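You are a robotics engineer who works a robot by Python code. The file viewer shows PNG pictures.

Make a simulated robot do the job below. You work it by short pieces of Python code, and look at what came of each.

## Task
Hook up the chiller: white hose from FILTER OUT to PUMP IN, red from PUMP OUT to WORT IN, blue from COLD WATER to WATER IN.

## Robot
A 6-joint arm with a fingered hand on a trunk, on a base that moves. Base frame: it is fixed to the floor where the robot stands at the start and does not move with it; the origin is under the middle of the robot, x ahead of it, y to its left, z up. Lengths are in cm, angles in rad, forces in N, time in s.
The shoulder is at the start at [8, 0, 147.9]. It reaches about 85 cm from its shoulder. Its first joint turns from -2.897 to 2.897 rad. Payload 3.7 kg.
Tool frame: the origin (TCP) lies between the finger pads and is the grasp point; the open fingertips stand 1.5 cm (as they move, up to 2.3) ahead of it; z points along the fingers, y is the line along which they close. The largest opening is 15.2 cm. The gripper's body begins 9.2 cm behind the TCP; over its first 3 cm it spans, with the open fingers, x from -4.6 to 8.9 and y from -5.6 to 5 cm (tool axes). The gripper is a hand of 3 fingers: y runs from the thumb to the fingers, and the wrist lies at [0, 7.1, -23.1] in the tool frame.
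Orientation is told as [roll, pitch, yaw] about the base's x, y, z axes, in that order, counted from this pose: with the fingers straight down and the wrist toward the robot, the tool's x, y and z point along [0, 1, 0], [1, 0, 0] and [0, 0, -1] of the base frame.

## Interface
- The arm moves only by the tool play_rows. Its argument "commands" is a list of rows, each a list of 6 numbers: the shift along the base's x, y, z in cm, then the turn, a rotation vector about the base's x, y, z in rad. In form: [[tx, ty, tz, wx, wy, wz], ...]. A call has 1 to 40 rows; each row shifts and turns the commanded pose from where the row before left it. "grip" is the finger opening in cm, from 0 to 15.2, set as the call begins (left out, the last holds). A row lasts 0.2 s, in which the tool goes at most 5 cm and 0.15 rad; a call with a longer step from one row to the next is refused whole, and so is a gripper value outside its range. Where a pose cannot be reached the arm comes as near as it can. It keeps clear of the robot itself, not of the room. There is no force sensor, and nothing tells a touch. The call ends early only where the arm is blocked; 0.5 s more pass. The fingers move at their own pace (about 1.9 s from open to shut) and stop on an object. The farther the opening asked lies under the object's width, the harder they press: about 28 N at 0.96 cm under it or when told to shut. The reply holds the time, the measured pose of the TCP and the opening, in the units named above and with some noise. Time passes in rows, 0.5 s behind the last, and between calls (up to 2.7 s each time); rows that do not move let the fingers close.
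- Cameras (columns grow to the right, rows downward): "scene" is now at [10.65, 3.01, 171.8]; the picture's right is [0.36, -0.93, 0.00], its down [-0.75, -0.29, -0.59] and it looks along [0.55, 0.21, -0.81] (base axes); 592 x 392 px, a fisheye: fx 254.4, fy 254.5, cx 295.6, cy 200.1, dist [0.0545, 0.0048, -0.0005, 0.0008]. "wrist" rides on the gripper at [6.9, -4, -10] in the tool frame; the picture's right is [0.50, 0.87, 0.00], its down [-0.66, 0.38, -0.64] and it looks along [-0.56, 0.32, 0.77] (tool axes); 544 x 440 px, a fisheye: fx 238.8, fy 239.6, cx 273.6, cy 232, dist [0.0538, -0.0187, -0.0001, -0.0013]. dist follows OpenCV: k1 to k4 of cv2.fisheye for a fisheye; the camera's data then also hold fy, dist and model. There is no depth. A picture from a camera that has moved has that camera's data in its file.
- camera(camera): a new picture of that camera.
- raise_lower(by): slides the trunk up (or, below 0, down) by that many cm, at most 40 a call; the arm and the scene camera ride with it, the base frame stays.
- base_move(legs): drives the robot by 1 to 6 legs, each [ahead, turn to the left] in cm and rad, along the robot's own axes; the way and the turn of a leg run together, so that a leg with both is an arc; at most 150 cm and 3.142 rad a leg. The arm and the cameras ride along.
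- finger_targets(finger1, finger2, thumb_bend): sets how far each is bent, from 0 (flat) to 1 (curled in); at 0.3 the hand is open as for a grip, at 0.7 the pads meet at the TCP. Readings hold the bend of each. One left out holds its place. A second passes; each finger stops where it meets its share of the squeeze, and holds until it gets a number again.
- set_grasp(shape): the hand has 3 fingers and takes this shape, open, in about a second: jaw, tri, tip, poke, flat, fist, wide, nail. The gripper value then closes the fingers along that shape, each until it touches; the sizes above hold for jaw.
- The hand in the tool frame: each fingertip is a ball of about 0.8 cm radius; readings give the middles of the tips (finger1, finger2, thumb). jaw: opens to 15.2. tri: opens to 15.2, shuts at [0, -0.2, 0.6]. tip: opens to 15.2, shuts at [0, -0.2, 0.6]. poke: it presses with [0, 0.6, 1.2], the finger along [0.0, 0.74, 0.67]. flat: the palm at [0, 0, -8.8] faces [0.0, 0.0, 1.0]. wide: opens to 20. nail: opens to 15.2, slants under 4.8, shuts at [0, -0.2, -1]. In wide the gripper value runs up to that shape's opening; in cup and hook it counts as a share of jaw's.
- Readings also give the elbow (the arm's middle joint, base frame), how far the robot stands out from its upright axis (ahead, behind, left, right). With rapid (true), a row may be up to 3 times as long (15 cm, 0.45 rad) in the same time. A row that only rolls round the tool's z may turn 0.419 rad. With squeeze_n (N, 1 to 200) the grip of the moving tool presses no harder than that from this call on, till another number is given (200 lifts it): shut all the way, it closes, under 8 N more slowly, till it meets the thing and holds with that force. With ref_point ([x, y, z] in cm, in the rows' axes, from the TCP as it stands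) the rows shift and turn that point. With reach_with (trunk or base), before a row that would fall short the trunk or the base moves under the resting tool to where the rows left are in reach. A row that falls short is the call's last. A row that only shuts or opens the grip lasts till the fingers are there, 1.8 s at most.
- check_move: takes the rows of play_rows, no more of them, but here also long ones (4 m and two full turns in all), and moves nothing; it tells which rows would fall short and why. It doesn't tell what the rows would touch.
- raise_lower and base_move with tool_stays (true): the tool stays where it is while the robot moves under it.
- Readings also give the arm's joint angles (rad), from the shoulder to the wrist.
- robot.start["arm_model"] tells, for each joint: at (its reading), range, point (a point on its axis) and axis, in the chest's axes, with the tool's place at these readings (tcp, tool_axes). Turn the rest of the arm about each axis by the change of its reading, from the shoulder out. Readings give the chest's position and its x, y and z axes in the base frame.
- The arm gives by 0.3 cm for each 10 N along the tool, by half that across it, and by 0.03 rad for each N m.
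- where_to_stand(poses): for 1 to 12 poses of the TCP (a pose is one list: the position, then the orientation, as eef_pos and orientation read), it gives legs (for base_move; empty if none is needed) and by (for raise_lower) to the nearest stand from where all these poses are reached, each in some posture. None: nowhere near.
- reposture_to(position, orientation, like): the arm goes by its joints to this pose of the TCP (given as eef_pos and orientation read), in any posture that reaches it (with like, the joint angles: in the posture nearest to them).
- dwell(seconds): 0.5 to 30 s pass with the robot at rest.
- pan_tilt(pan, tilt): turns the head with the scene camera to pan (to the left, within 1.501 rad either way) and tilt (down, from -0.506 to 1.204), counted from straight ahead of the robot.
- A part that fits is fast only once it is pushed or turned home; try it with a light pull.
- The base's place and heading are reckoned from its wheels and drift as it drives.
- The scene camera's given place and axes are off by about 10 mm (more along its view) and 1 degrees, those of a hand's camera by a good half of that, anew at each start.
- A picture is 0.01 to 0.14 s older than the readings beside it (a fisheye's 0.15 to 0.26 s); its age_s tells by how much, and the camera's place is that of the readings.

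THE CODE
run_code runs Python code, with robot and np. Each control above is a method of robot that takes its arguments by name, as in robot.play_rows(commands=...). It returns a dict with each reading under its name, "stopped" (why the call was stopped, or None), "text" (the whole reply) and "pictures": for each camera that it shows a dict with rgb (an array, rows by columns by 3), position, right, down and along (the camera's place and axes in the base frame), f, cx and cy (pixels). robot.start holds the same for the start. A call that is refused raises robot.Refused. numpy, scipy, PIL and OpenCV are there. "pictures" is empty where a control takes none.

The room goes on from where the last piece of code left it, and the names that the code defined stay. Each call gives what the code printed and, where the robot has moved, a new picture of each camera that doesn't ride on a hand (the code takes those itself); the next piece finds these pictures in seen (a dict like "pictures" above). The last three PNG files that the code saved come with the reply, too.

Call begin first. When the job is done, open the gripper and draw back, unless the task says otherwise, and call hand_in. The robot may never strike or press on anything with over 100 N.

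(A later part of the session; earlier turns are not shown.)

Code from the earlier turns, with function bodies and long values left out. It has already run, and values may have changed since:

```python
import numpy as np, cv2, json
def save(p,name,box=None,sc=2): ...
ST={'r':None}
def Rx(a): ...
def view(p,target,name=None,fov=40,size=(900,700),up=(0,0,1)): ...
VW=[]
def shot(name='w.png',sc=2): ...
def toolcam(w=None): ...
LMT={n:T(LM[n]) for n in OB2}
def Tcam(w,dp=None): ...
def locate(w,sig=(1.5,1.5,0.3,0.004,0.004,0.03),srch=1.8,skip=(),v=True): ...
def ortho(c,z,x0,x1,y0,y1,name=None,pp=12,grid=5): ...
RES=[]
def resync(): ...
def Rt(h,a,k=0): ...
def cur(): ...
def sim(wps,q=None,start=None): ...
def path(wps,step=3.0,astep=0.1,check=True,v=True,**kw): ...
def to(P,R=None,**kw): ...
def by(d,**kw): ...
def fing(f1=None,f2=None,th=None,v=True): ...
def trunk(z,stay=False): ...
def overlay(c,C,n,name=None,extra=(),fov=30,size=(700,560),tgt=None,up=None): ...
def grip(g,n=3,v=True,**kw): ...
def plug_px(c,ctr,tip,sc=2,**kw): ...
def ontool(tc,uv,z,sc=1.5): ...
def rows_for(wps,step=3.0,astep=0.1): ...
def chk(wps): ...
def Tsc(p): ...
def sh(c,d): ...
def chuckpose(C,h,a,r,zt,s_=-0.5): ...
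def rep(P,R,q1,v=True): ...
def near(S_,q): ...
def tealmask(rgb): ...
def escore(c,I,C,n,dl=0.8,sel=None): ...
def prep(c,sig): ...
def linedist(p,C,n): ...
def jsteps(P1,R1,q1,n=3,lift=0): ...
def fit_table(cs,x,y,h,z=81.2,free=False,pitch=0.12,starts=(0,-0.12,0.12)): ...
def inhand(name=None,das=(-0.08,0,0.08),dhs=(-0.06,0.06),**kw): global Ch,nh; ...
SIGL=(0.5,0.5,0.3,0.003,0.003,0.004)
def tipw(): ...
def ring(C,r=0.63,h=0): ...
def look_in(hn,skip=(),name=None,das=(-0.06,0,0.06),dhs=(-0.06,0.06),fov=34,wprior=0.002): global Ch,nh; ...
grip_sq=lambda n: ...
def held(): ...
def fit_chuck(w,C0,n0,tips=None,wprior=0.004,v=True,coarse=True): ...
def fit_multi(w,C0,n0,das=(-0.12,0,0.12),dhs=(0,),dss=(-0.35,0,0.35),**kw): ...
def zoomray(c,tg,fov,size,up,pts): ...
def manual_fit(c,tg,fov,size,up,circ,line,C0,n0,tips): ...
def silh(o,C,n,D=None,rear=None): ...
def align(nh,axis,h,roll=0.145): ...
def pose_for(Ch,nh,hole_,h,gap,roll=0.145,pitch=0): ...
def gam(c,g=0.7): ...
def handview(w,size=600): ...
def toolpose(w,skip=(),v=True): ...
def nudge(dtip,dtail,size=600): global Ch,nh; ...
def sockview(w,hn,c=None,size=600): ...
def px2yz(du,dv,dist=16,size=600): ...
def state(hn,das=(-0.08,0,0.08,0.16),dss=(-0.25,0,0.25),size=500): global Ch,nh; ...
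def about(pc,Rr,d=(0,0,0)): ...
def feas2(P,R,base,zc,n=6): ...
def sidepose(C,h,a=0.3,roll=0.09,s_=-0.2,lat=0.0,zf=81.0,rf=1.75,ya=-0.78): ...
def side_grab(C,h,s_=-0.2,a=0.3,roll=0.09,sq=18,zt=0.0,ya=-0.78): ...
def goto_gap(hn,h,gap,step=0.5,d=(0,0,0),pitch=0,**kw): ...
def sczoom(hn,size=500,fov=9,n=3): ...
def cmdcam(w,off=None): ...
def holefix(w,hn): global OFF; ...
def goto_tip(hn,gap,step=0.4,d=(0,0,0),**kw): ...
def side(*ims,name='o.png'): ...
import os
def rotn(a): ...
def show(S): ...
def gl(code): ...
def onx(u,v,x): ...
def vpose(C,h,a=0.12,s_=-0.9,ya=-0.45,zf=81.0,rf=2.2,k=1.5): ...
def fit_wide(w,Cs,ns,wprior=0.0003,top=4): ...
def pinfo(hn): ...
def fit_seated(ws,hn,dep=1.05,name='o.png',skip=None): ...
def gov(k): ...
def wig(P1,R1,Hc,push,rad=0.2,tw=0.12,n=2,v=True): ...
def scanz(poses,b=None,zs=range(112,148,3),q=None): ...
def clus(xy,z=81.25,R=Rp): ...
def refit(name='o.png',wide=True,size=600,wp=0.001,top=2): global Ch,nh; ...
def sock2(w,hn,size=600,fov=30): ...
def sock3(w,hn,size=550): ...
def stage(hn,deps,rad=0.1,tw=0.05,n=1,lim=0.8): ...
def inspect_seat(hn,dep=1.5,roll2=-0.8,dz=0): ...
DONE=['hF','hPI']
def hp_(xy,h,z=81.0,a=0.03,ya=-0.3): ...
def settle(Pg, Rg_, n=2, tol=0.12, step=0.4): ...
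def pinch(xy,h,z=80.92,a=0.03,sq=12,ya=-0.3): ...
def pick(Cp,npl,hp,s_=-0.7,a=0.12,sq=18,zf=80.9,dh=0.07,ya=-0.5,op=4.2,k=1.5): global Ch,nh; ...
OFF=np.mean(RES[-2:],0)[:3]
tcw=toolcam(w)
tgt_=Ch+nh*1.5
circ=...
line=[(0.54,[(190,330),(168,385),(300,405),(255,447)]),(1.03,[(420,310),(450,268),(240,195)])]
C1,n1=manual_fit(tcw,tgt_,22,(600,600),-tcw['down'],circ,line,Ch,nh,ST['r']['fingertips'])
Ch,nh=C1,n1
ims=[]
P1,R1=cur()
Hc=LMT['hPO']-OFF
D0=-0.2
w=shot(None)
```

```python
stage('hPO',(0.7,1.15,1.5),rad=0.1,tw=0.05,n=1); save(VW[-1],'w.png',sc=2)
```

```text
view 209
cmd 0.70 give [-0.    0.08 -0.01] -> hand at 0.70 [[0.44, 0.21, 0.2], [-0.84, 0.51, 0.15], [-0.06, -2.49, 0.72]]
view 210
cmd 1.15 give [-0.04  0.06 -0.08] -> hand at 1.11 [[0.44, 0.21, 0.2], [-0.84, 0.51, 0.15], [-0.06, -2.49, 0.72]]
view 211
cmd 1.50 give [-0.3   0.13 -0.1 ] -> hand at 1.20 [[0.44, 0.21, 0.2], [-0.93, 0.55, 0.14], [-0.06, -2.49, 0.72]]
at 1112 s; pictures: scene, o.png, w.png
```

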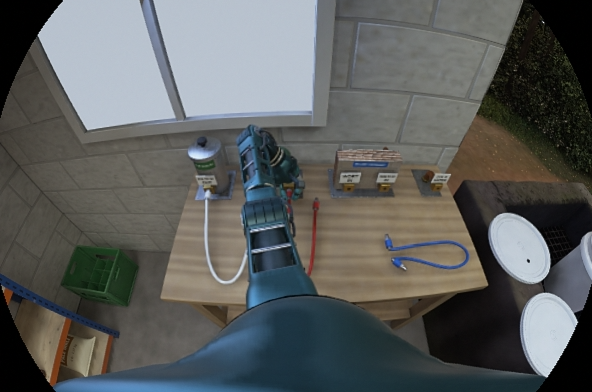

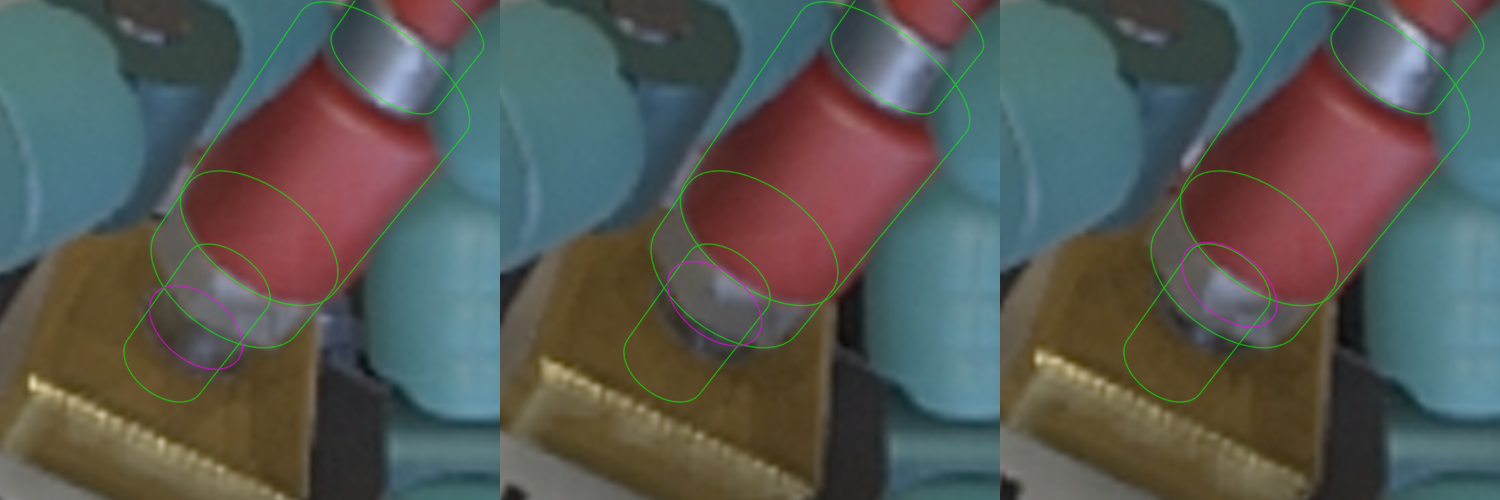

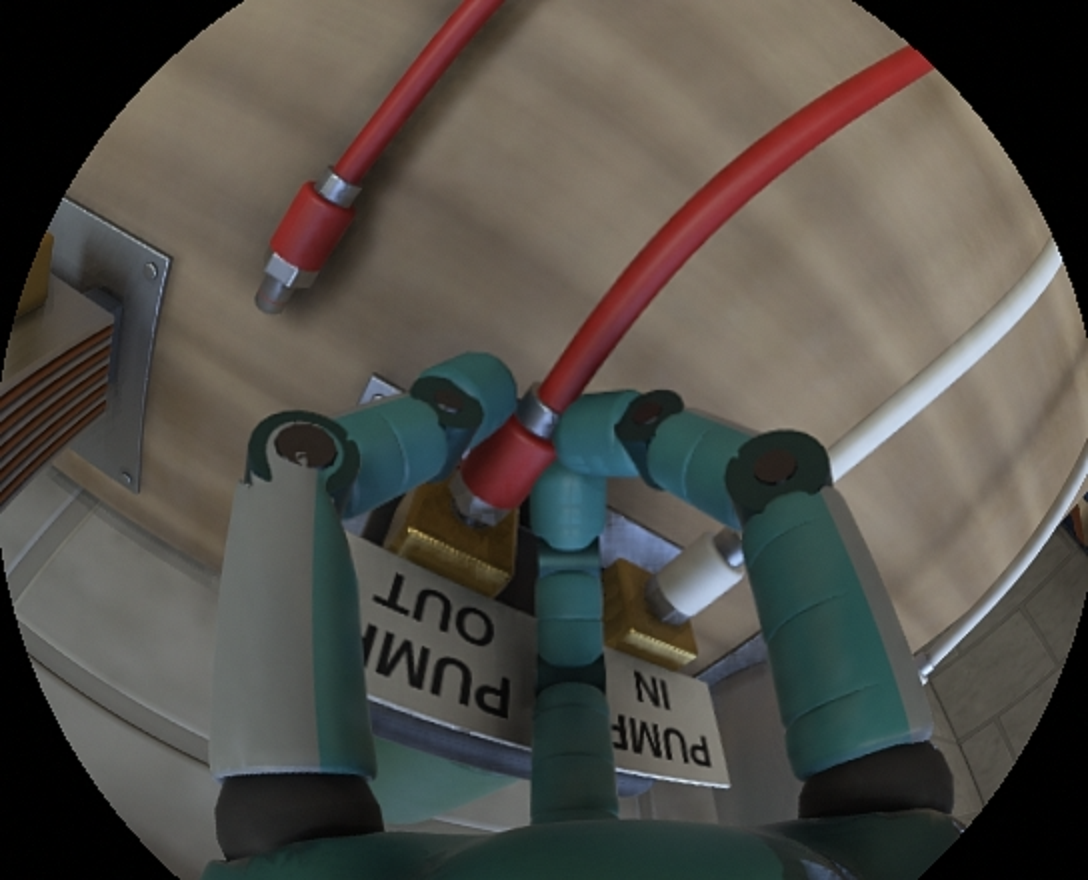

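```python
stage('hPO',(1.8,2.05),rad=0.14,tw=0.07,n=2,lim=0.65); print(RES[-1][:3],np.degrees(RES[-1][3:]))
```

```text
view 212
cmd 1.80 give [-0.47  0.21 -0.18] -> hand at 1.33 [[0.44, 0.21, 0.2], [-0.93, 0.54, 0.16], [-0.06, -2.49, 0.72]]
view 213
cmd 2.05 give [-0.6   0.09 -0.12] -> hand at 1.45 [[0.44, 0.21, 0.2], [-0.83, 0.48, 0.19], [-0.06, -2.49, 0.72]]
[-0.64 -0.01 -0.07] [0.04 0.35 0.8 ]
at 1121 s; pictures: scene, o.png
```

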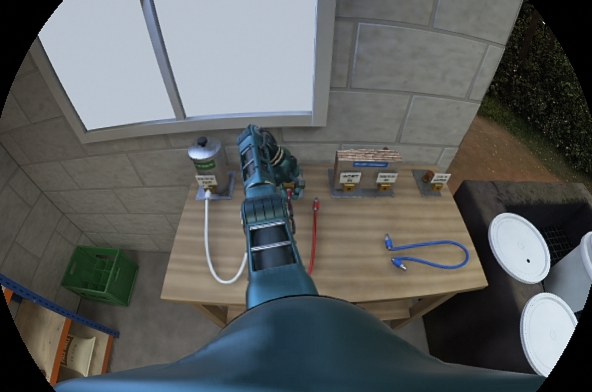

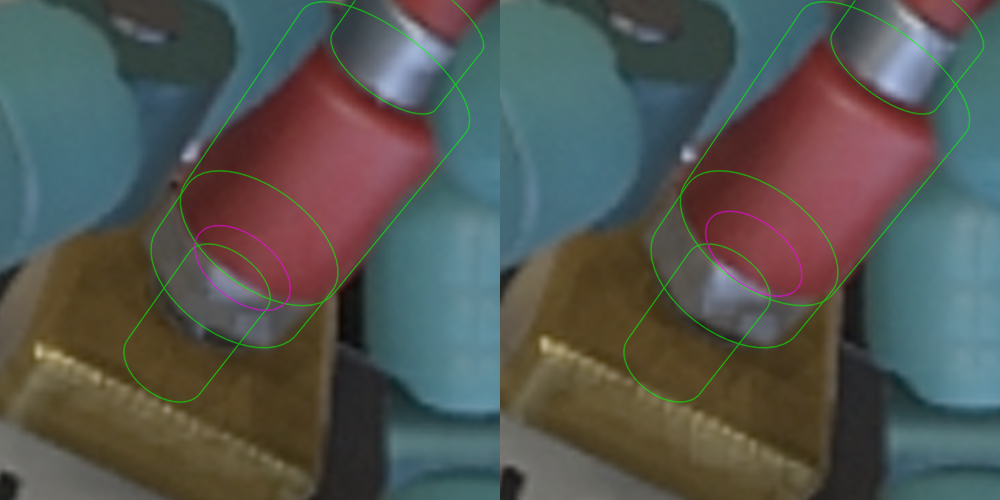

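```python
to(P1+[1.25-D0,0,0],R1,step=0.2)
fing(None,None,0.57)
p,R=cur(); to(p+R@np.array([0,0.35,0])+[-0.15,0,0],step=0.2)
w=shot(None); im1=sock3(w,'hPO')
Ch=np.array([-1.55,-1.05,0.72]); nh=np.array([-0.97,-0.1,0.2]); nh/=np.linalg.norm(nh)
Pn,Rn=pose_for(Ch,nh,LMT['hPO'],0.03,-1.28,roll=-0.05,pitch=0.03); Pn=Pn-OFF
to(Pn+Rn@np.array([0,0.35,0]),Rn,step=0.2,astep=0.04); 
w=shot(None); print(ST['r']['fingertips']); side(im1,sock3(w,'hPO'))
```

```text
at [82.19  9.56 86.41] e [0.17 0.   0.12] ea [ 0.09 -0.22  0.71] q [-0.234, 0.96, 0.0, 0.771, -0.763, -1.829, -1.649] stop None
bend [0.73, 0.71, 0.55] tips [[0.22, 0.16, 0.22], [-0.85, 0.45, 0.1], [0.0, -3.73, 0.6]]
at [81.79  9.83 86.44] e [-0.04 -0.07  0.17] ea [0.3  0.03 0.3 ] q [-0.237, 0.955, 0.0, 0.784, -0.761, -1.845, -1.649] stop None
view 214
at [81.52  9.75 85.73] e [-0.15 -0.12  0.23] ea [ 0.28 -0.25  0.33] q [-0.255, 0.644, 0.0, 1.365, -0.789, -1.78, -1.649] stop None
view 215
[[0.22, 0.16, 0.22], [-0.76, 0.37, 0.05], [0.02, -3.49, 0.69]]
at 1127 s; pictures: scene, o.png
```

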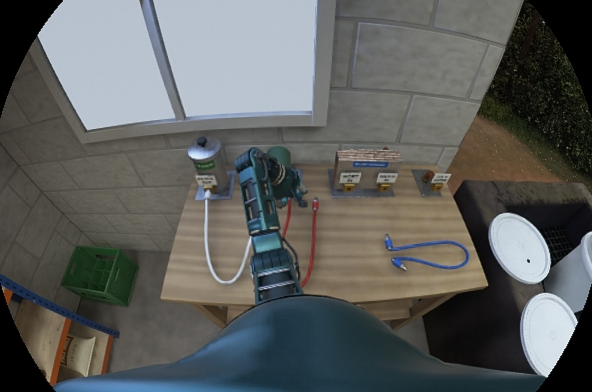

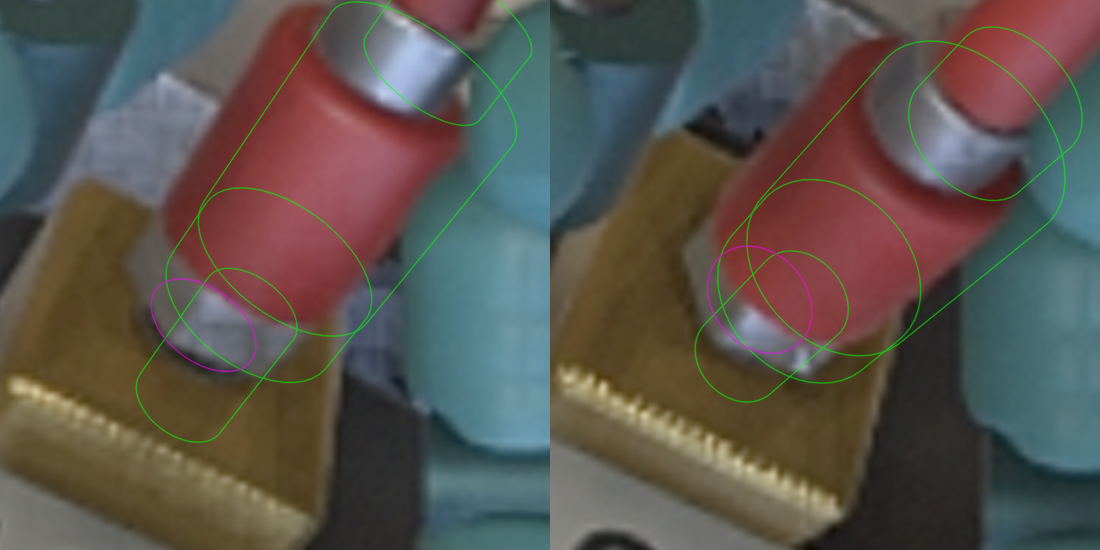

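```python
Ch=Ch+[0,0,-0.22]
to(Pn+Rn@np.array([0,0.05,0.22])+[0.08,0,0],Rn,step=0.15); grip(0,8,squeeze_n=14)
P1,R1=cur(); Hc=LMT['hPO']-OFF; D0=1.28; by([0,0,0])
stage('hPO',(1.7,1.95,2.15),rad=0.14,tw=0.07,n=2,lim=0.65); print(RES[-1][:3],np.degrees(RES[-1][3:]))
```

```text
at [81.77  9.71 85.61] e [-0.07  0.14  0.31] ea [ 0.43 -0.06  0.32] q [-0.25, 0.646, 0.0, 1.358, -0.784, -1.777, -1.651] stop None
bend [0.72, 0.7, 0.62] tips [[0.44, 0.17, 0.43], [-0.98, 0.6, 0.41], [-0.01, -2.42, 0.64]] 1.96
at [81.72  9.54 85.53] e [-0.12 -0.03  0.23] ea [ 0.2  -0.09  0.03] q [-0.25, 0.646, 0.0, 1.353, -0.787, -1.773, -1.644] stop None
view 216
cmd 1.70 give [-0.42 -0.03 -0.05] -> hand at 1.28 [[0.34, 0.18, 0.37], [-0.84, 0.53, 0.26], [-0.01, -2.42, 0.64]]
view 217
cmd 1.95 give [-0.47  0.05 -0.04] -> hand at 1.48 [[0.34, 0.18, 0.37], [-0.84, 0.53, 0.26], [-0.01, -2.42, 0.64]]
view 218
cmd 2.15 give [-0.36  0.03 -0.08] -> hand at 1.79 [[0.34, 0.18, 0.37], [-0.84, 0.53, 0.26], [-0.01, -2.42, 0.64]]
[-0.36 -0.04  0.15] [0.27 0.27 0.18]
at 1145 s; pictures: scene, o.png
```

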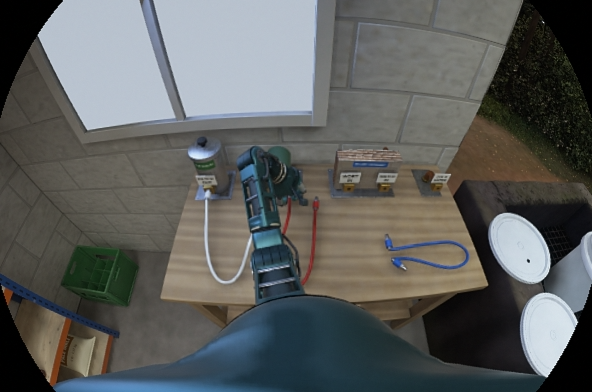

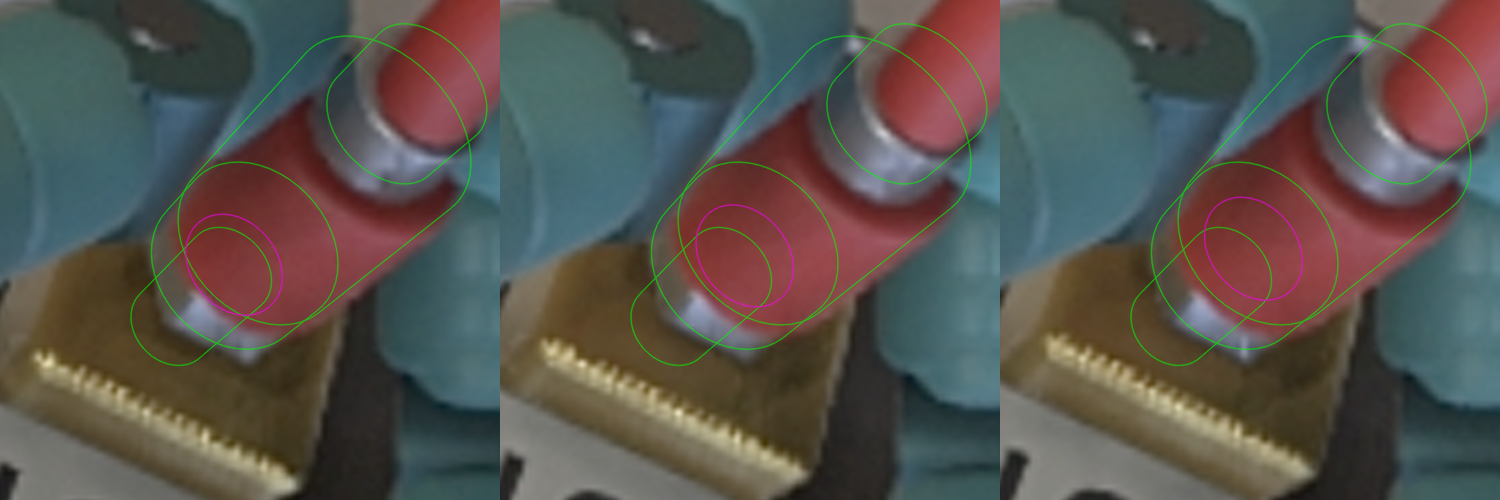

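```python
stage('hPO',(2.4,2.55),rad=0.14,tw=0.07,n=2,lim=0.62); print(RES[-1][:3],np.degrees(RES[-1][3:])); os.replace('o.png','a.png')
stage('hPO',(1.75,1.55),rad=0.12,tw=0.06,n=2)
```

```text
view 219
cmd 2.40 give [-0.52  0.18 -0.09] -> hand at 1.88 [[0.34, 0.18, 0.37], [-0.84, 0.53, 0.26], [-0.02, -2.32, 0.54]]
view 220
cmd 2.55 give [-0.58  0.16 -0.16] -> hand at 1.97 [[0.34, 0.18, 0.37], [-0.84, 0.53, 0.26], [-0.02, -2.32, 0.54]]
[-0.59  0.02 -0.02] [ 0.47  0.52 -0.11]
view 221
cmd 1.75 give [-0.04 -0.   -0.13] -> hand at 1.71 [[0.21, 0.04, 0.39], [-0.9, 0.58, 0.38], [0.0, -2.23, 0.59]]
view 222
cmd 1.55 give [-0.14 -0.07 -0.18] -> hand at 1.41 [[-0.01, 0.02, 0.43], [-1.01, 0.54, 0.47], [-0.03, -1.8, 0.53]]
at 1164 s; pictures: scene, a.png, o.png
```

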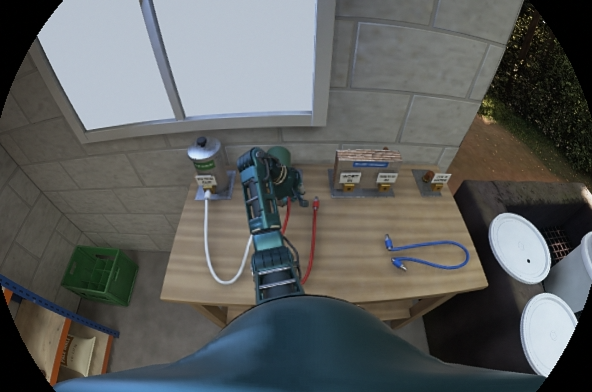

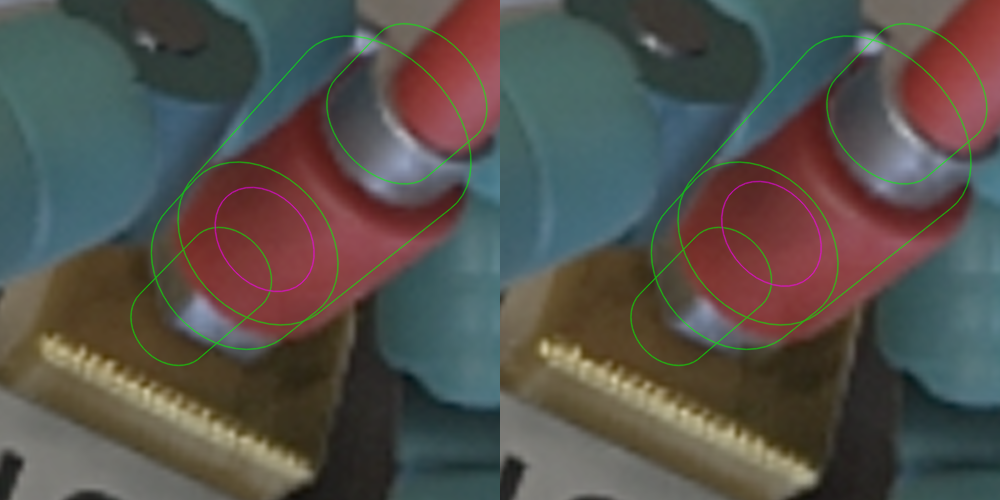

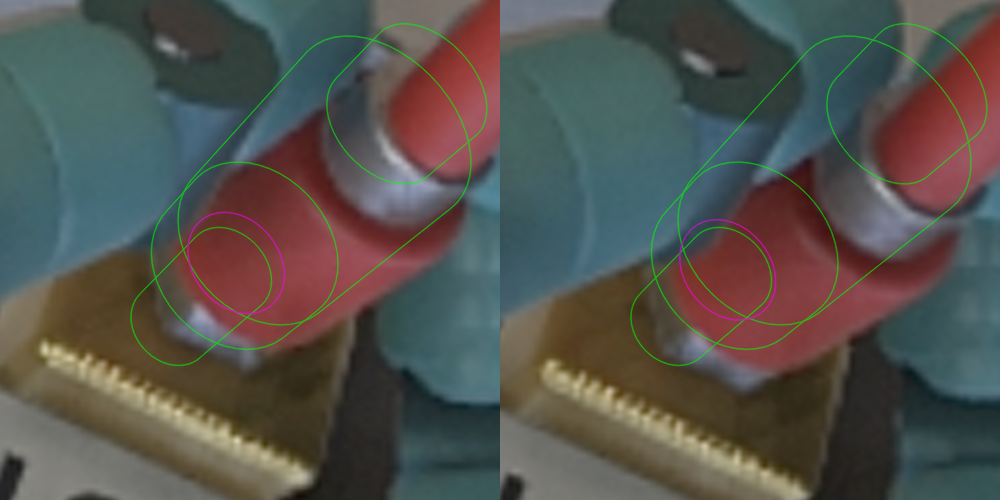

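```python
fing(None,None,0.55); p,R=cur(); to(p+R@np.array([0,0.5,0])+[-0.6,0,0],step=0.3,v=False)
grip(3.6,4); by([-0.8,0,0],step=0.4,v=False); grip(4.4,2,v=False)
p,R=cur(); to(p-R[:,2]*3.5+[-0.5,0,0],step=0.7)
def inspect_seat(hn,dep=1.5,rolls=(-0.15,0.45),offs=((-7,1.8,4.2),(-7,-1.0,4.5))):
    H=LMT[hn]; ws=[]
    for ro,of in zip(rolls,offs):
        to(H+of,Rx(ro)@Rt(0,0.08,1.5),step=1.5,v=False); grip(8,3,v=False); ws.append(shot(None))
    return fit_seated(ws,hn,dep=dep,skip=tuple(DONE))
DONE=['hF','hPI','hPO']
inspect_seat('hPO')
```

```text
bend [0.73, 0.69, 0.53] tips [[-0.02, -0.09, 0.42], [-0.9, 0.53, 0.53], [0.02, -3.68, 0.46]]
bend [0.61, 0.61, 0.61] tips [[2.27, 1.26, 0.67], [-2.34, 1.22, 0.6], [-0.04, -2.74, 0.6]] 3.61
at [79.16  9.97 88.93] e [-0.18 -0.18  0.25] ea [ 0.32 -0.13  0.38] q [-0.271, 0.62, 0.0, 1.545, -0.824, -1.901, -1.758] stop None
Traceback (most recent call last):
  File "code219", line 10, in <module>
    inspect_seat('hPO')
    ~~~~~~~~~~~~^^^^^^^
  File "code219", line 7, in inspect_seat
    to(H+of,Rx(ro)@Rt(0,0.08,1.5),step=1.5,v=False); grip(8,3,v=False); ws.append(shot(None))
    ~~^^^^^^^^^^^^^^^^^^^^^^^^^^^^^^^^^^^^^^^^^^^^^
  File "code22", line 31, in to
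    def to(P,R=None,**kw): return path([(np.array(P,float),cur()[1] if R is None else R)],**kw)
                                  ~~~~^^^^^^^^^^^^^^^^^^^^^^^^^^^^^^^^^^^^^^^^^^^^^^^^^^^^^^^^^
  File "code22", line 19, in path
    if i['err']>0.1 or i['maxstep']>0.6: raise Exception('path bad %s %s'%(q,i))
                                         ^^^^^^^^^^^^^^^^^^^^^^^^^^^^^^^^^^^^^^^
Exception: path bad [-0.31  0.76  0.    1.26 -0.95 -2.01 -1.69] {'maxstep': 0.12, 'err': 0.64, 'margin': 0.0}
at 1170 s; pictures: scene
```

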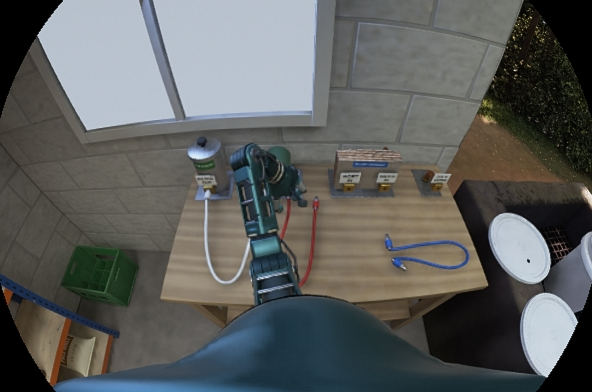

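```python
trunk(133,stay=True)
inspect_seat('hPO')
```

```text
chest [18.31, 9.93, 132.89] None [79.23 10.01 88.93]
view 223
view 224
locate n 8 rms 0.16 shift [ 0.09 -0.1  -0.18] deg [-0.11 -0.02  0.06]
locate n 4 rms 0.15 shift [ 0.05 -0.13 -0.02] deg [ 0.05 -0.01 -0.02]
hPO depth 1.52 yaw 1.3 pitch 1.4 off 0.02 0.02
at 1178 s; pictures: scene, o.png
```

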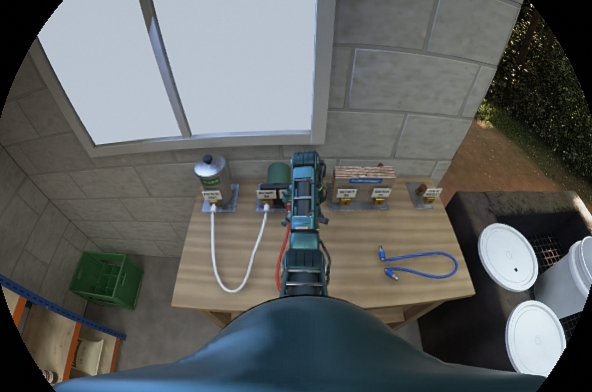

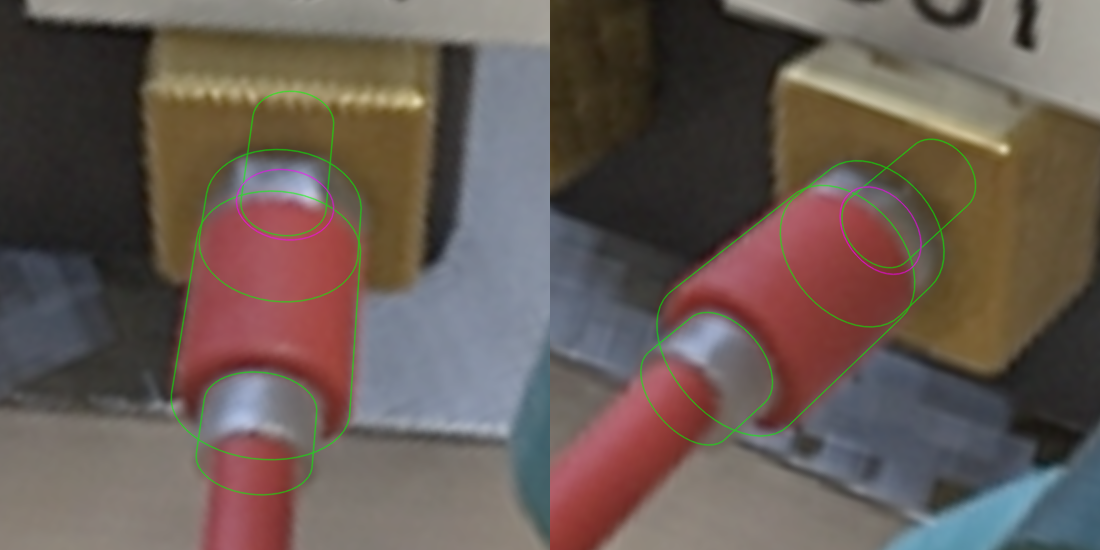

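```python
path([(np.array([76,2,92.]),Rt(0.0,0.15,1.5)),(np.array([78,-2.5,88.]),Rt(0.0,0.15,1.5))]); grip(6,3,v=False)
w=shot('w.png',2); c_,f_=locate(w,sig=SIGL,srch=0.8,skip=DONE)
ortho(c_,81.0,66,88,-16,12,'o.png',pp=24,grid=2)
```

```text
at [77.94 -2.68 88.35] e [-0.06 -0.18  0.35] ea [ 0.63 -0.23  0.26] q [0.019, 0.536, 0.0, 1.388, -0.688, -1.703, -1.723] stop None
view 225
locate n 8 rms 0.13 shift [-0.06 -0.16 -0.12] deg [0.02 0.05 0.03]
at 1182 s; pictures: scene, w.png, o.png
```

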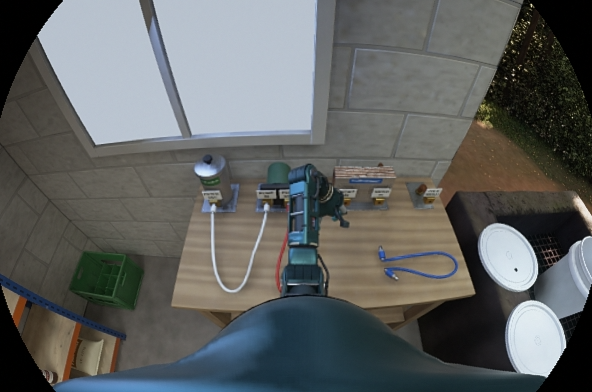

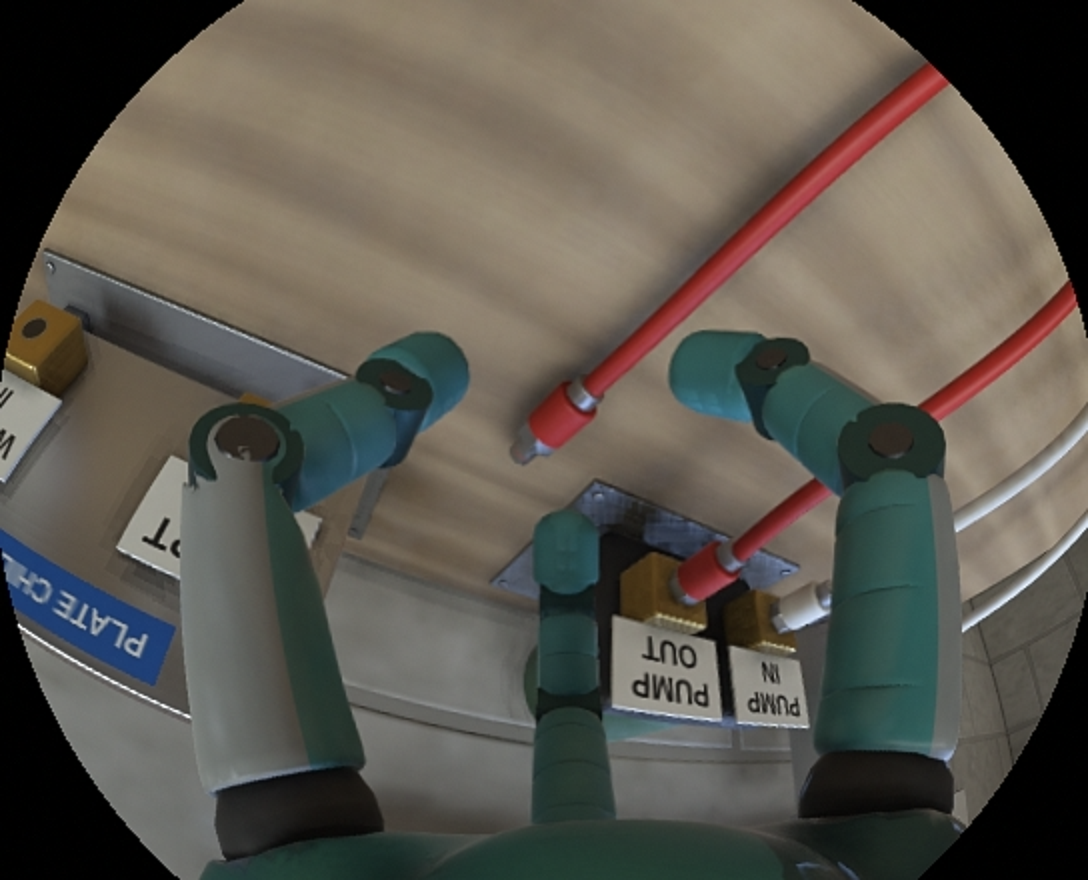

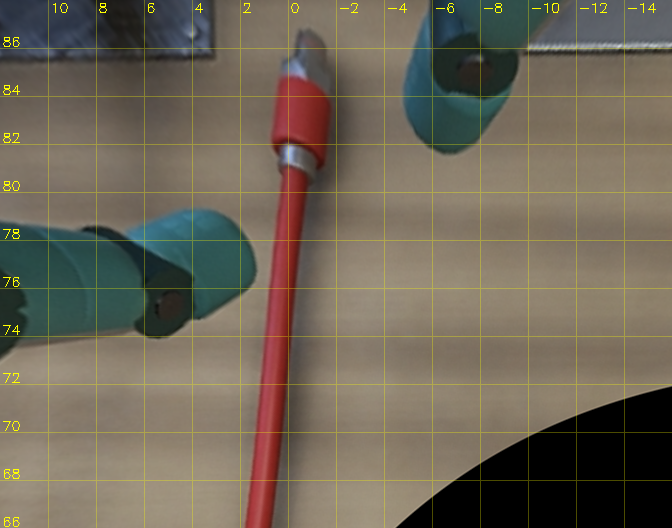

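```python
trunk(126,stay=True); resync()
Cp,npl,hp=plug_px(Tcam(w),(562,416),(520,458),free=False)
Pg,Rgr=vpose(Cp,hp+0.07,zf=84.5,s_=-0.7,ya=-0.5,a=0.14); print(sim([(Pg,Rgr),(Pg-[0,0,3.7],Rgr)])); grip(4.6,3,v=False); settle(Pg,Rgr,step=1.0)
w=shot(None); cT=Tcam(w); Cp,npl,hp=fit_table([cT],Cp[0],Cp[1],hp); im1=overlay(gam(cT),Cp,npl,fov=30,size=(500,500))
pick(Cp,npl,hp,s_=-0.6,a=0.13,zf=80.8)
by([0,0,1.5],step=0.5); tg=np.array([-1.8,-1.0,0.5])
w,im=refit(None); side(im1,im)
```

```text
chest [18.3, 9.97, 126.2] None [77.92 -2.68 88.4 ]
plug [82.81 -0.44 81.2 ] h -10.0 pitch 6.9 score 0.421
(array([-0.05,  0.72,  0.  ,  1.04, -0.72, -1.7 , -1.5 ]), {'maxstep': 0.21, 'err': 0.0, 'margin': 0.17})
settled e [-0.    0.04  0.11]
view 226
plug [82.71 -0.51 81.2 ] h -8.4 pitch 6.9 score 0.404
settled e [ 0.    0.07 -0.06]
at [82.07 -0.04 81.88] e [-0.   -0.08  0.23] ea [ 0.12  0.11 -0.21] q [-0.045, 0.726, 0.0, 1.04, -0.712, -1.695, -1.531] stop None
[[79.84  1.56 80.99]
 [84.74  1.14 81.6 ]
 [81.8  -2.9  81.15]]
bend [0.71, 0.69, 0.63] tips [[0.77, 0.48, 0.16], [-1.16, 0.76, 0.35], [0.0, -2.33, 0.67]] 2.48
expected [-0.57 -0.42  0.68] [-1.   -0.07  0.01]
at [82.06 -0.01 83.26] e [-0.01 -0.05  0.11] ea [-0.06  0.   -0.27] q [-0.045, 0.726, 0.0, 1.093, -0.719, -1.733, -1.562] stop None
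view 227
tips [[0.76, 0.37, 0.17], [-1.16, 0.76, 0.35], [0.0, -2.33, 0.67]]
score 0.421 C [-0.75 -0.82  0.86] n [-0.994, -0.073, 0.08] a_eff 4.6 tip [-4.29 -1.08  1.14] d [1.22 1.69 1.56] s [-1.64  0.25 -0.65]
score 0.420 C [-1.   -0.66  1.15] n [-0.994, -0.092, 0.059] a_eff 3.4 tip [-4.54 -0.99  1.36] d [1.22 1.64 1.8 ] s [-1.9  -0.02 -0.87]
at 1197 s; pictures: scene, o.png
```

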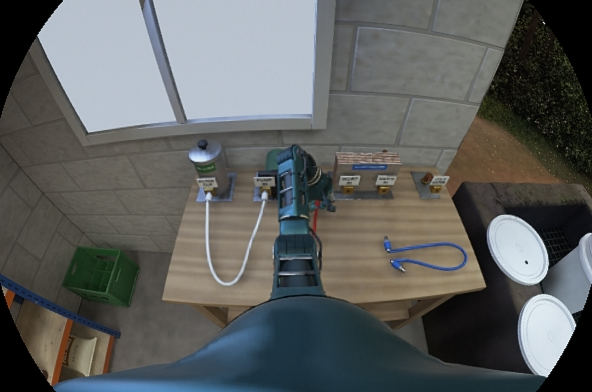

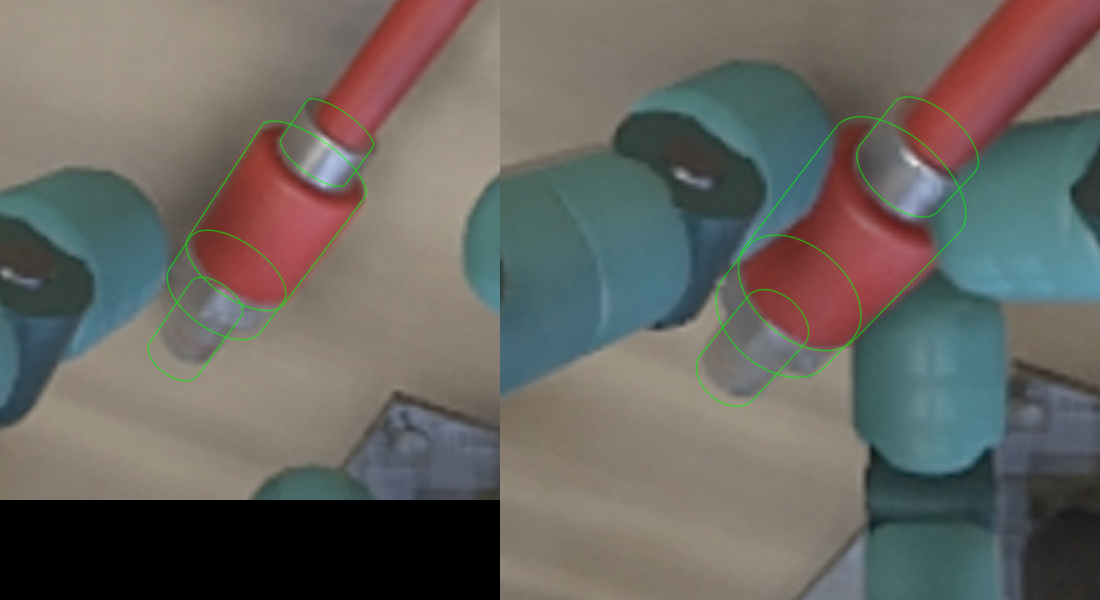

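```python
Ch=np.array([-0.78,-0.85,0.85]); nh=np.array([-0.993,-0.075,0.09]); nh/=np.linalg.norm(nh); ROLL=-0.4
P1,R1=pose_for(Ch,nh,LMT['hW'],0.013,2.5,roll=ROLL); Pf,Rf=pose_for(Ch,nh,LMT['hW'],0.013,-2.4,roll=ROLL,pitch=-0.08)
scanz([(P1,R1),(Pf,Rf)],zs=range(118,128,3))
p,R=cur(); wps=[(p+[-3.0,-2.0,1.0],R),(P1,R1)]; print(P1,sim(wps))
path(wps,step=0.6,astep=0.04); by([0,0,0],v=False)
OFF=np.mean(RES[-2:],0)[:3]
w,im=refit(None,wide=True); holefix(w,'hW'); pinfo('hW')
side(view(gam(toolcam(w)),Ch+nh*1.2,None,24,(600,600),up=-toolcam(w)['down'])[0],sock2(w,'hW'))
```

```text
118 q4 1.45 q6 -1.67 q7 -2.1 | q4 1.02 q6 -1.62 q7 -2.0
121 q4 1.40 q6 -1.63 q7 -2.0 | q4 0.95 q6 -1.57 q7 -1.9
124 q4 1.33 q6 -1.59 q7 -1.9 | q4 0.86 q6 -1.52 q7 -1.8
127 q4 1.25 q6 -1.54 q7 -1.8 | q4 0.73 q6 -1.46 q7 -1.7
[ 79.14 -10.92  85.89] (array([ 0.01,  0.6 ,  0.  ,  1.28, -1.07, -1.56, -1.85]), {'maxstep': 0.13, 'err': 0.0, 'margin': 0.2})
at [ 79.23 -10.88  85.91] e [0.09 0.04 0.01] ea [-0.13  0.08 -0.15] q [0.01, 0.602, 0.0, 1.26, -1.075, -1.559, -1.847] stop None
view 228
tips [[0.62, 0.39, 0.09], [-1.08, 0.68, 0.33], [0.0, -2.33, 0.67]]
score 0.445 C [-0.81 -0.88  0.83] n [-0.993, -0.117, 0.006] a_eff 0.4 tip [-4.35 -1.3   0.85] d [1.31 1.66 1.54] s [-1.58  0.08 -0.64]
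score 0.445 C [-0.81 -0.88  0.82] n [-0.993, -0.117, 0.007] a_eff 0.4 tip [-4.34 -1.3   0.85] d [1.31 1.66 1.54] s [-1.57  0.08 -0.64]
hole dia 1.28 seen at [0.   0.11 0.1 ]
OFF [ 0.09 -0.07 -0.08]
tip-hole [-2.39 -0.14  0.29] yaw 0.3 pitch 5.4
at 1203 s; pictures: scene, o.png
```

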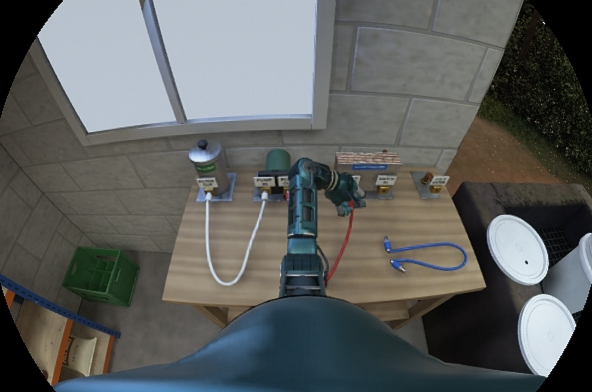

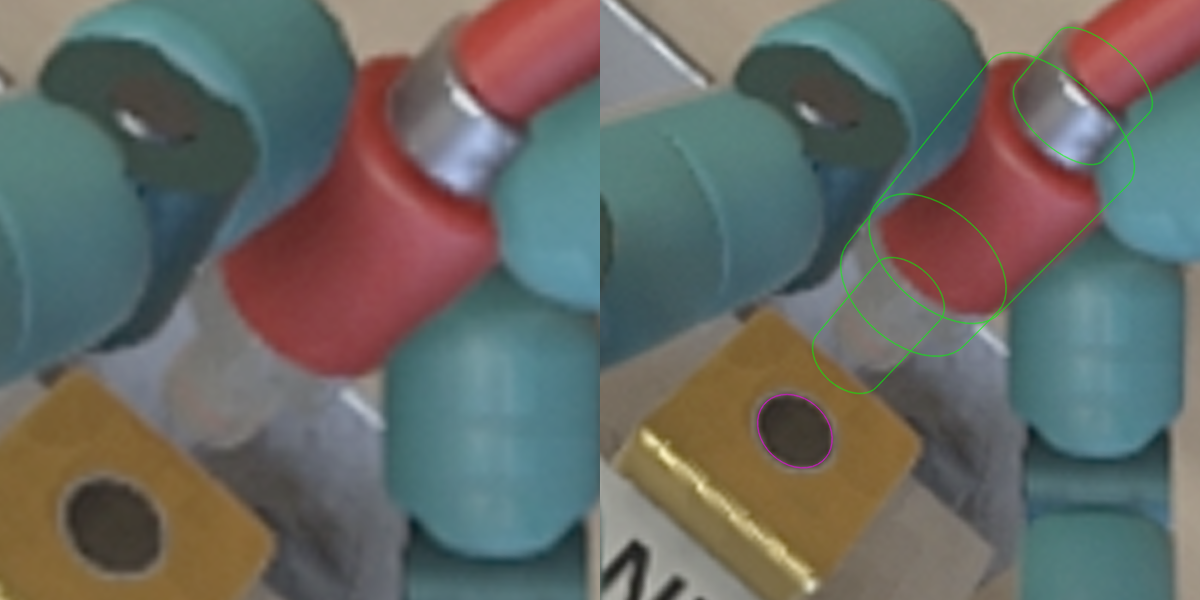

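```python
tcw=toolcam(w); tgt_=Ch+nh*1.2
circ=[(1.24,1.0,[(221,262),(232,298),(258,335),(295,363),(335,376),(375,370)]),(-1.24,0.635,[(393,105),(405,140),(435,176),(465,195),(485,192)]),(-2.0,0.55,[(457,40),(463,70),(490,103),(520,120)]),(3.5,0.5,[(170,410),(188,438),(215,447),(240,440)])]
line=[(0.54,[(178,358),(268,415)]),(1.03,[(420,323),(470,272)])]
Ch,nh=manual_fit(tcw,tgt_,24,(600,600),-tcw['down'],circ,line,Ch,nh,ST['r']['fingertips']); pinfo('hW')
trunk(123,stay=True)
goto_gap('hW',0.013,1.1,step=0.4,pitch=0.01)
w=shot(None); holefix(w,'hW'); pinfo('hW'); print(ST['r']['fingertips'])
side(view(gam(toolcam(w)),Ch+nh*1.5,None,22,(600,600),up=-toolcam(w)['down'])[0],sock3(w,'hW',600))
```

```text
rms 0.9285415126435146 C [-0.71 -0.84  0.82] n [-0.99 -0.09  0.1 ] tip [-4.24 -1.15  1.19] d [np.float64(1.25), np.float64(1.63), np.float64(1.55)] [-1.5   0.18 -0.59]
[ 0.15 -0.43 -0.5  -0.46 -0.31  0.34  0.26  0.56  1.72  2.39  0.18 -0.64 -1.14 -1.12 -1.27 -0.68  0.67  0.33  0.75  0.87  0.44 -1.22 -1.64 -1.01  0.3  -0.24]
tip-hole [-2.48 -0.14 -0.09] yaw -0.2 pitch -0.5
chest [18.37, 9.93, 122.92] None [ 79.23 -10.85  85.95]
at [ 80.56 -10.91  85.96] e [ 0.06 -0.04  0.06] ea [-0.3  -0.04  0.  ] q [0.01, 0.648, 0.0, 1.3, -1.07, -1.576, -1.911] stop None
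view 229
hole dia 1.23 seen at [ 0.    0.02 -0.02]
OFF [ 0.09 -0.08 -0.06]
tip-hole [-1.1  -0.03  0.02] yaw 0.7 pitch 0.6
[[0.62, 0.39, 0.09], [-1.08, 0.68, 0.33], [0.0, -2.33, 0.67]]
at 1206 s; pictures: scene, o.png
```

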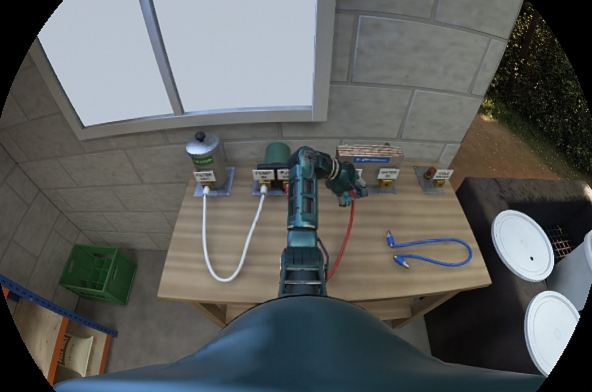

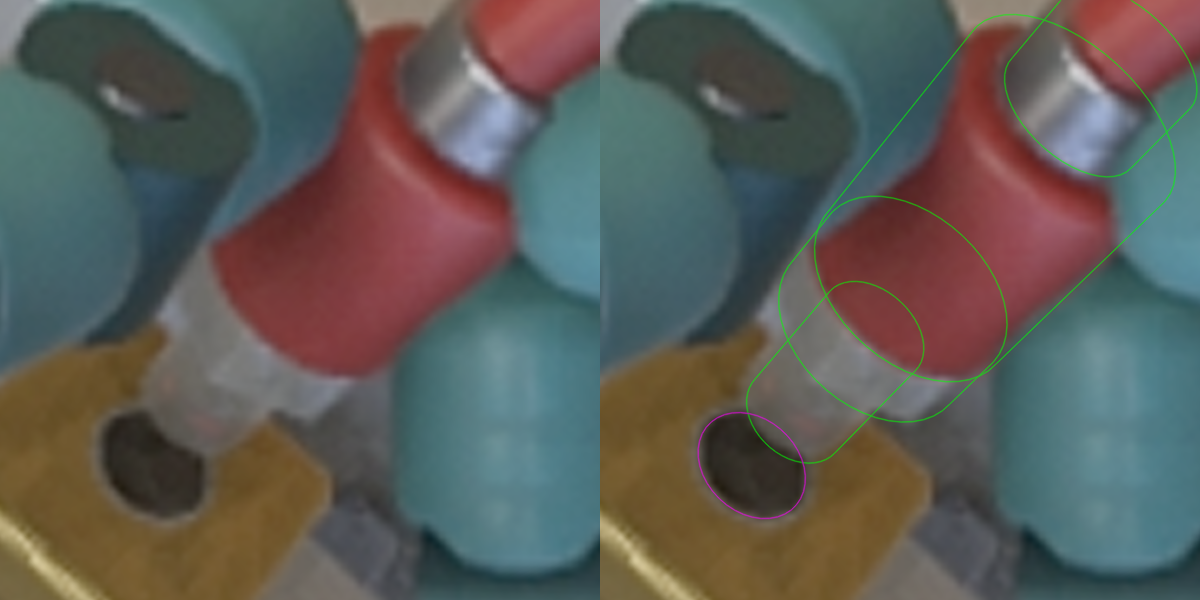

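```python
ims=[]
goto_tip('hW',0.2,step=0.25,d=(0,0.06,-0.08)); w=shot(None); ims.append(sock3(w,'hW'))
P1,R1=cur(); Hc=LMT['hW']-OFF; D0=-0.2
wig(P1,R1,Hc,0.45,rad=0.13,tw=0,n=1); w=shot(None); print(ST['r']['fingertips']); ims.append(sock3(w,'hW'))
side(*ims)
```

```text
at [ 81.47 -10.79  85.84] e [ 0.07 -0.02  0.04] ea [-0.3  -0.04  0.  ] q [0.007, 0.677, 0.0, 1.236, -1.07, -1.562, -1.881] stop None
view 230
at [ 81.82 -10.57  85.63] e [-0.03  0.21 -0.17] ea [-0.29 -0.09 -0.09] q [0.005, 0.689, 0.0, 1.21, -1.072, -1.557, -1.866] stop None
view 231
[[0.62, 0.39, 0.09], [-0.97, 0.5, 0.17], [-0.04, -2.4, 0.71]]
at 1211 s; pictures: scene, o.png
```

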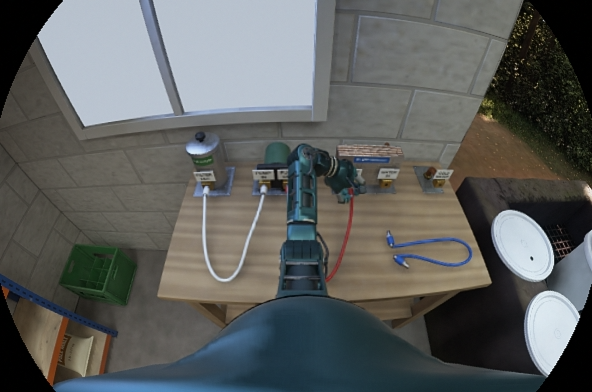

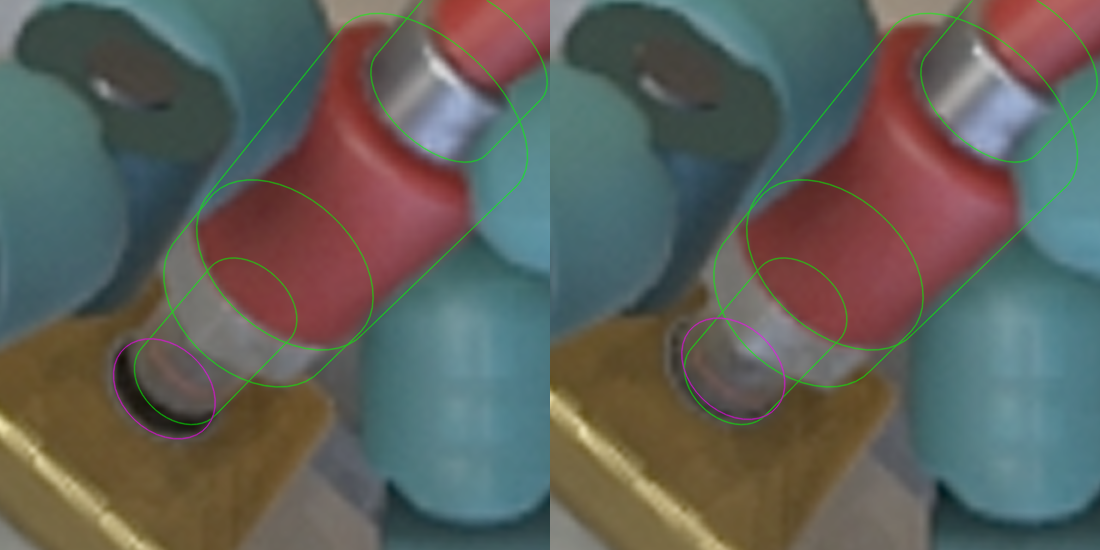

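```python
d=R1@np.array([0,-0.14,0]); P1=P1+d; OFF=OFF-d*0.7; Hc=LMT['hW']-OFF
stage('hW',(0.7,1.15,1.55),rad=0.1,tw=0.05,n=1); print(RES[-1][:3],np.degrees(RES[-1][3:]))
```

```text
view 232
cmd 0.70 give [-0.17  0.29  0.01] -> hand at 0.53 [[0.62, 0.39, 0.09], [-1.06, 0.65, 0.32], [-0.04, -2.4, 0.71]]
view 233
cmd 1.15 give [-0.19  0.21  0.06] -> hand at 0.96 [[0.62, 0.39, 0.09], [-1.06, 0.65, 0.32], [-0.04, -2.4, 0.71]]
view 234
cmd 1.55 give [-0.34  0.28  0.11] -> hand at 1.21 [[0.62, 0.39, 0.09], [-1.15, 0.63, 0.31], [0.04, -2.33, 0.65]]
[-0.27  0.23  0.01] [-0.31  0.59 -0.44]
at 1222 s; pictures: scene, o.png
```

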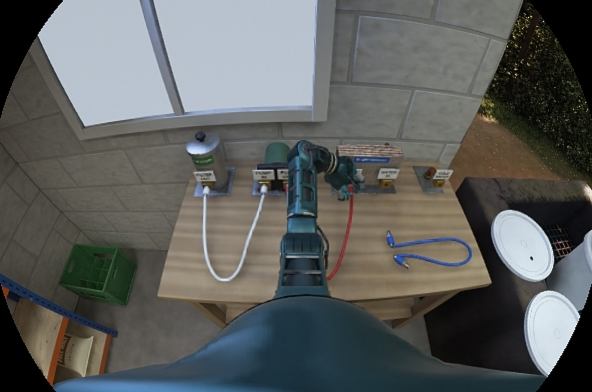

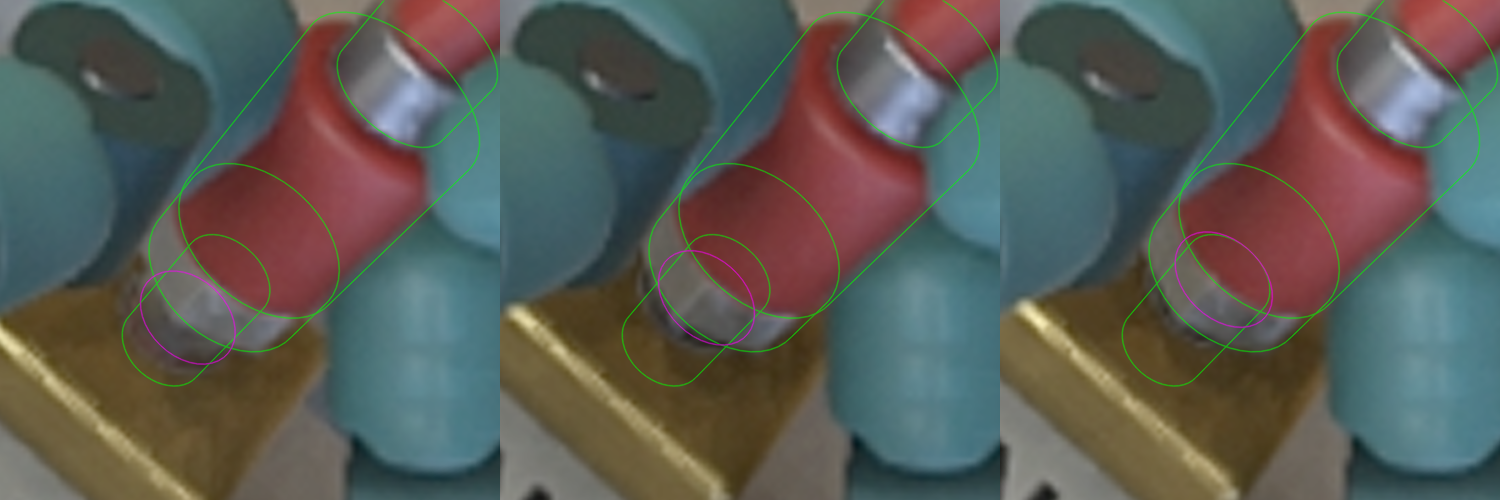

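```python
stage('hW',(1.85,2.1,2.35),rad=0.15,tw=0.07,n=2,lim=0.65); print(RES[-1][:3],np.degrees(RES[-1][3:])); save(VW[-1],'w.png',sc=2)
```

```text
view 235
cmd 1.85 give [-0.42  0.28  0.11] -> hand at 1.43 [[0.62, 0.39, 0.09], [-1.15, 0.63, 0.31], [0.04, -2.33, 0.65]]
view 236
cmd 2.10 give [-0.48  0.14  0.11] -> hand at 1.62 [[0.62, 0.39, 0.09], [-1.15, 0.63, 0.31], [0.04, -2.33, 0.65]]
view 237
cmd 2.35 give [-0.65  0.18  0.14] -> hand at 1.70 [[0.62, 0.39, 0.09], [-1.15, 0.63, 0.31], [0.04, -2.33, 0.65]]
[-0.61  0.13 -0.01] [-0.36  0.54 -0.36]
at 1237 s; pictures: scene, o.png, w.png
```

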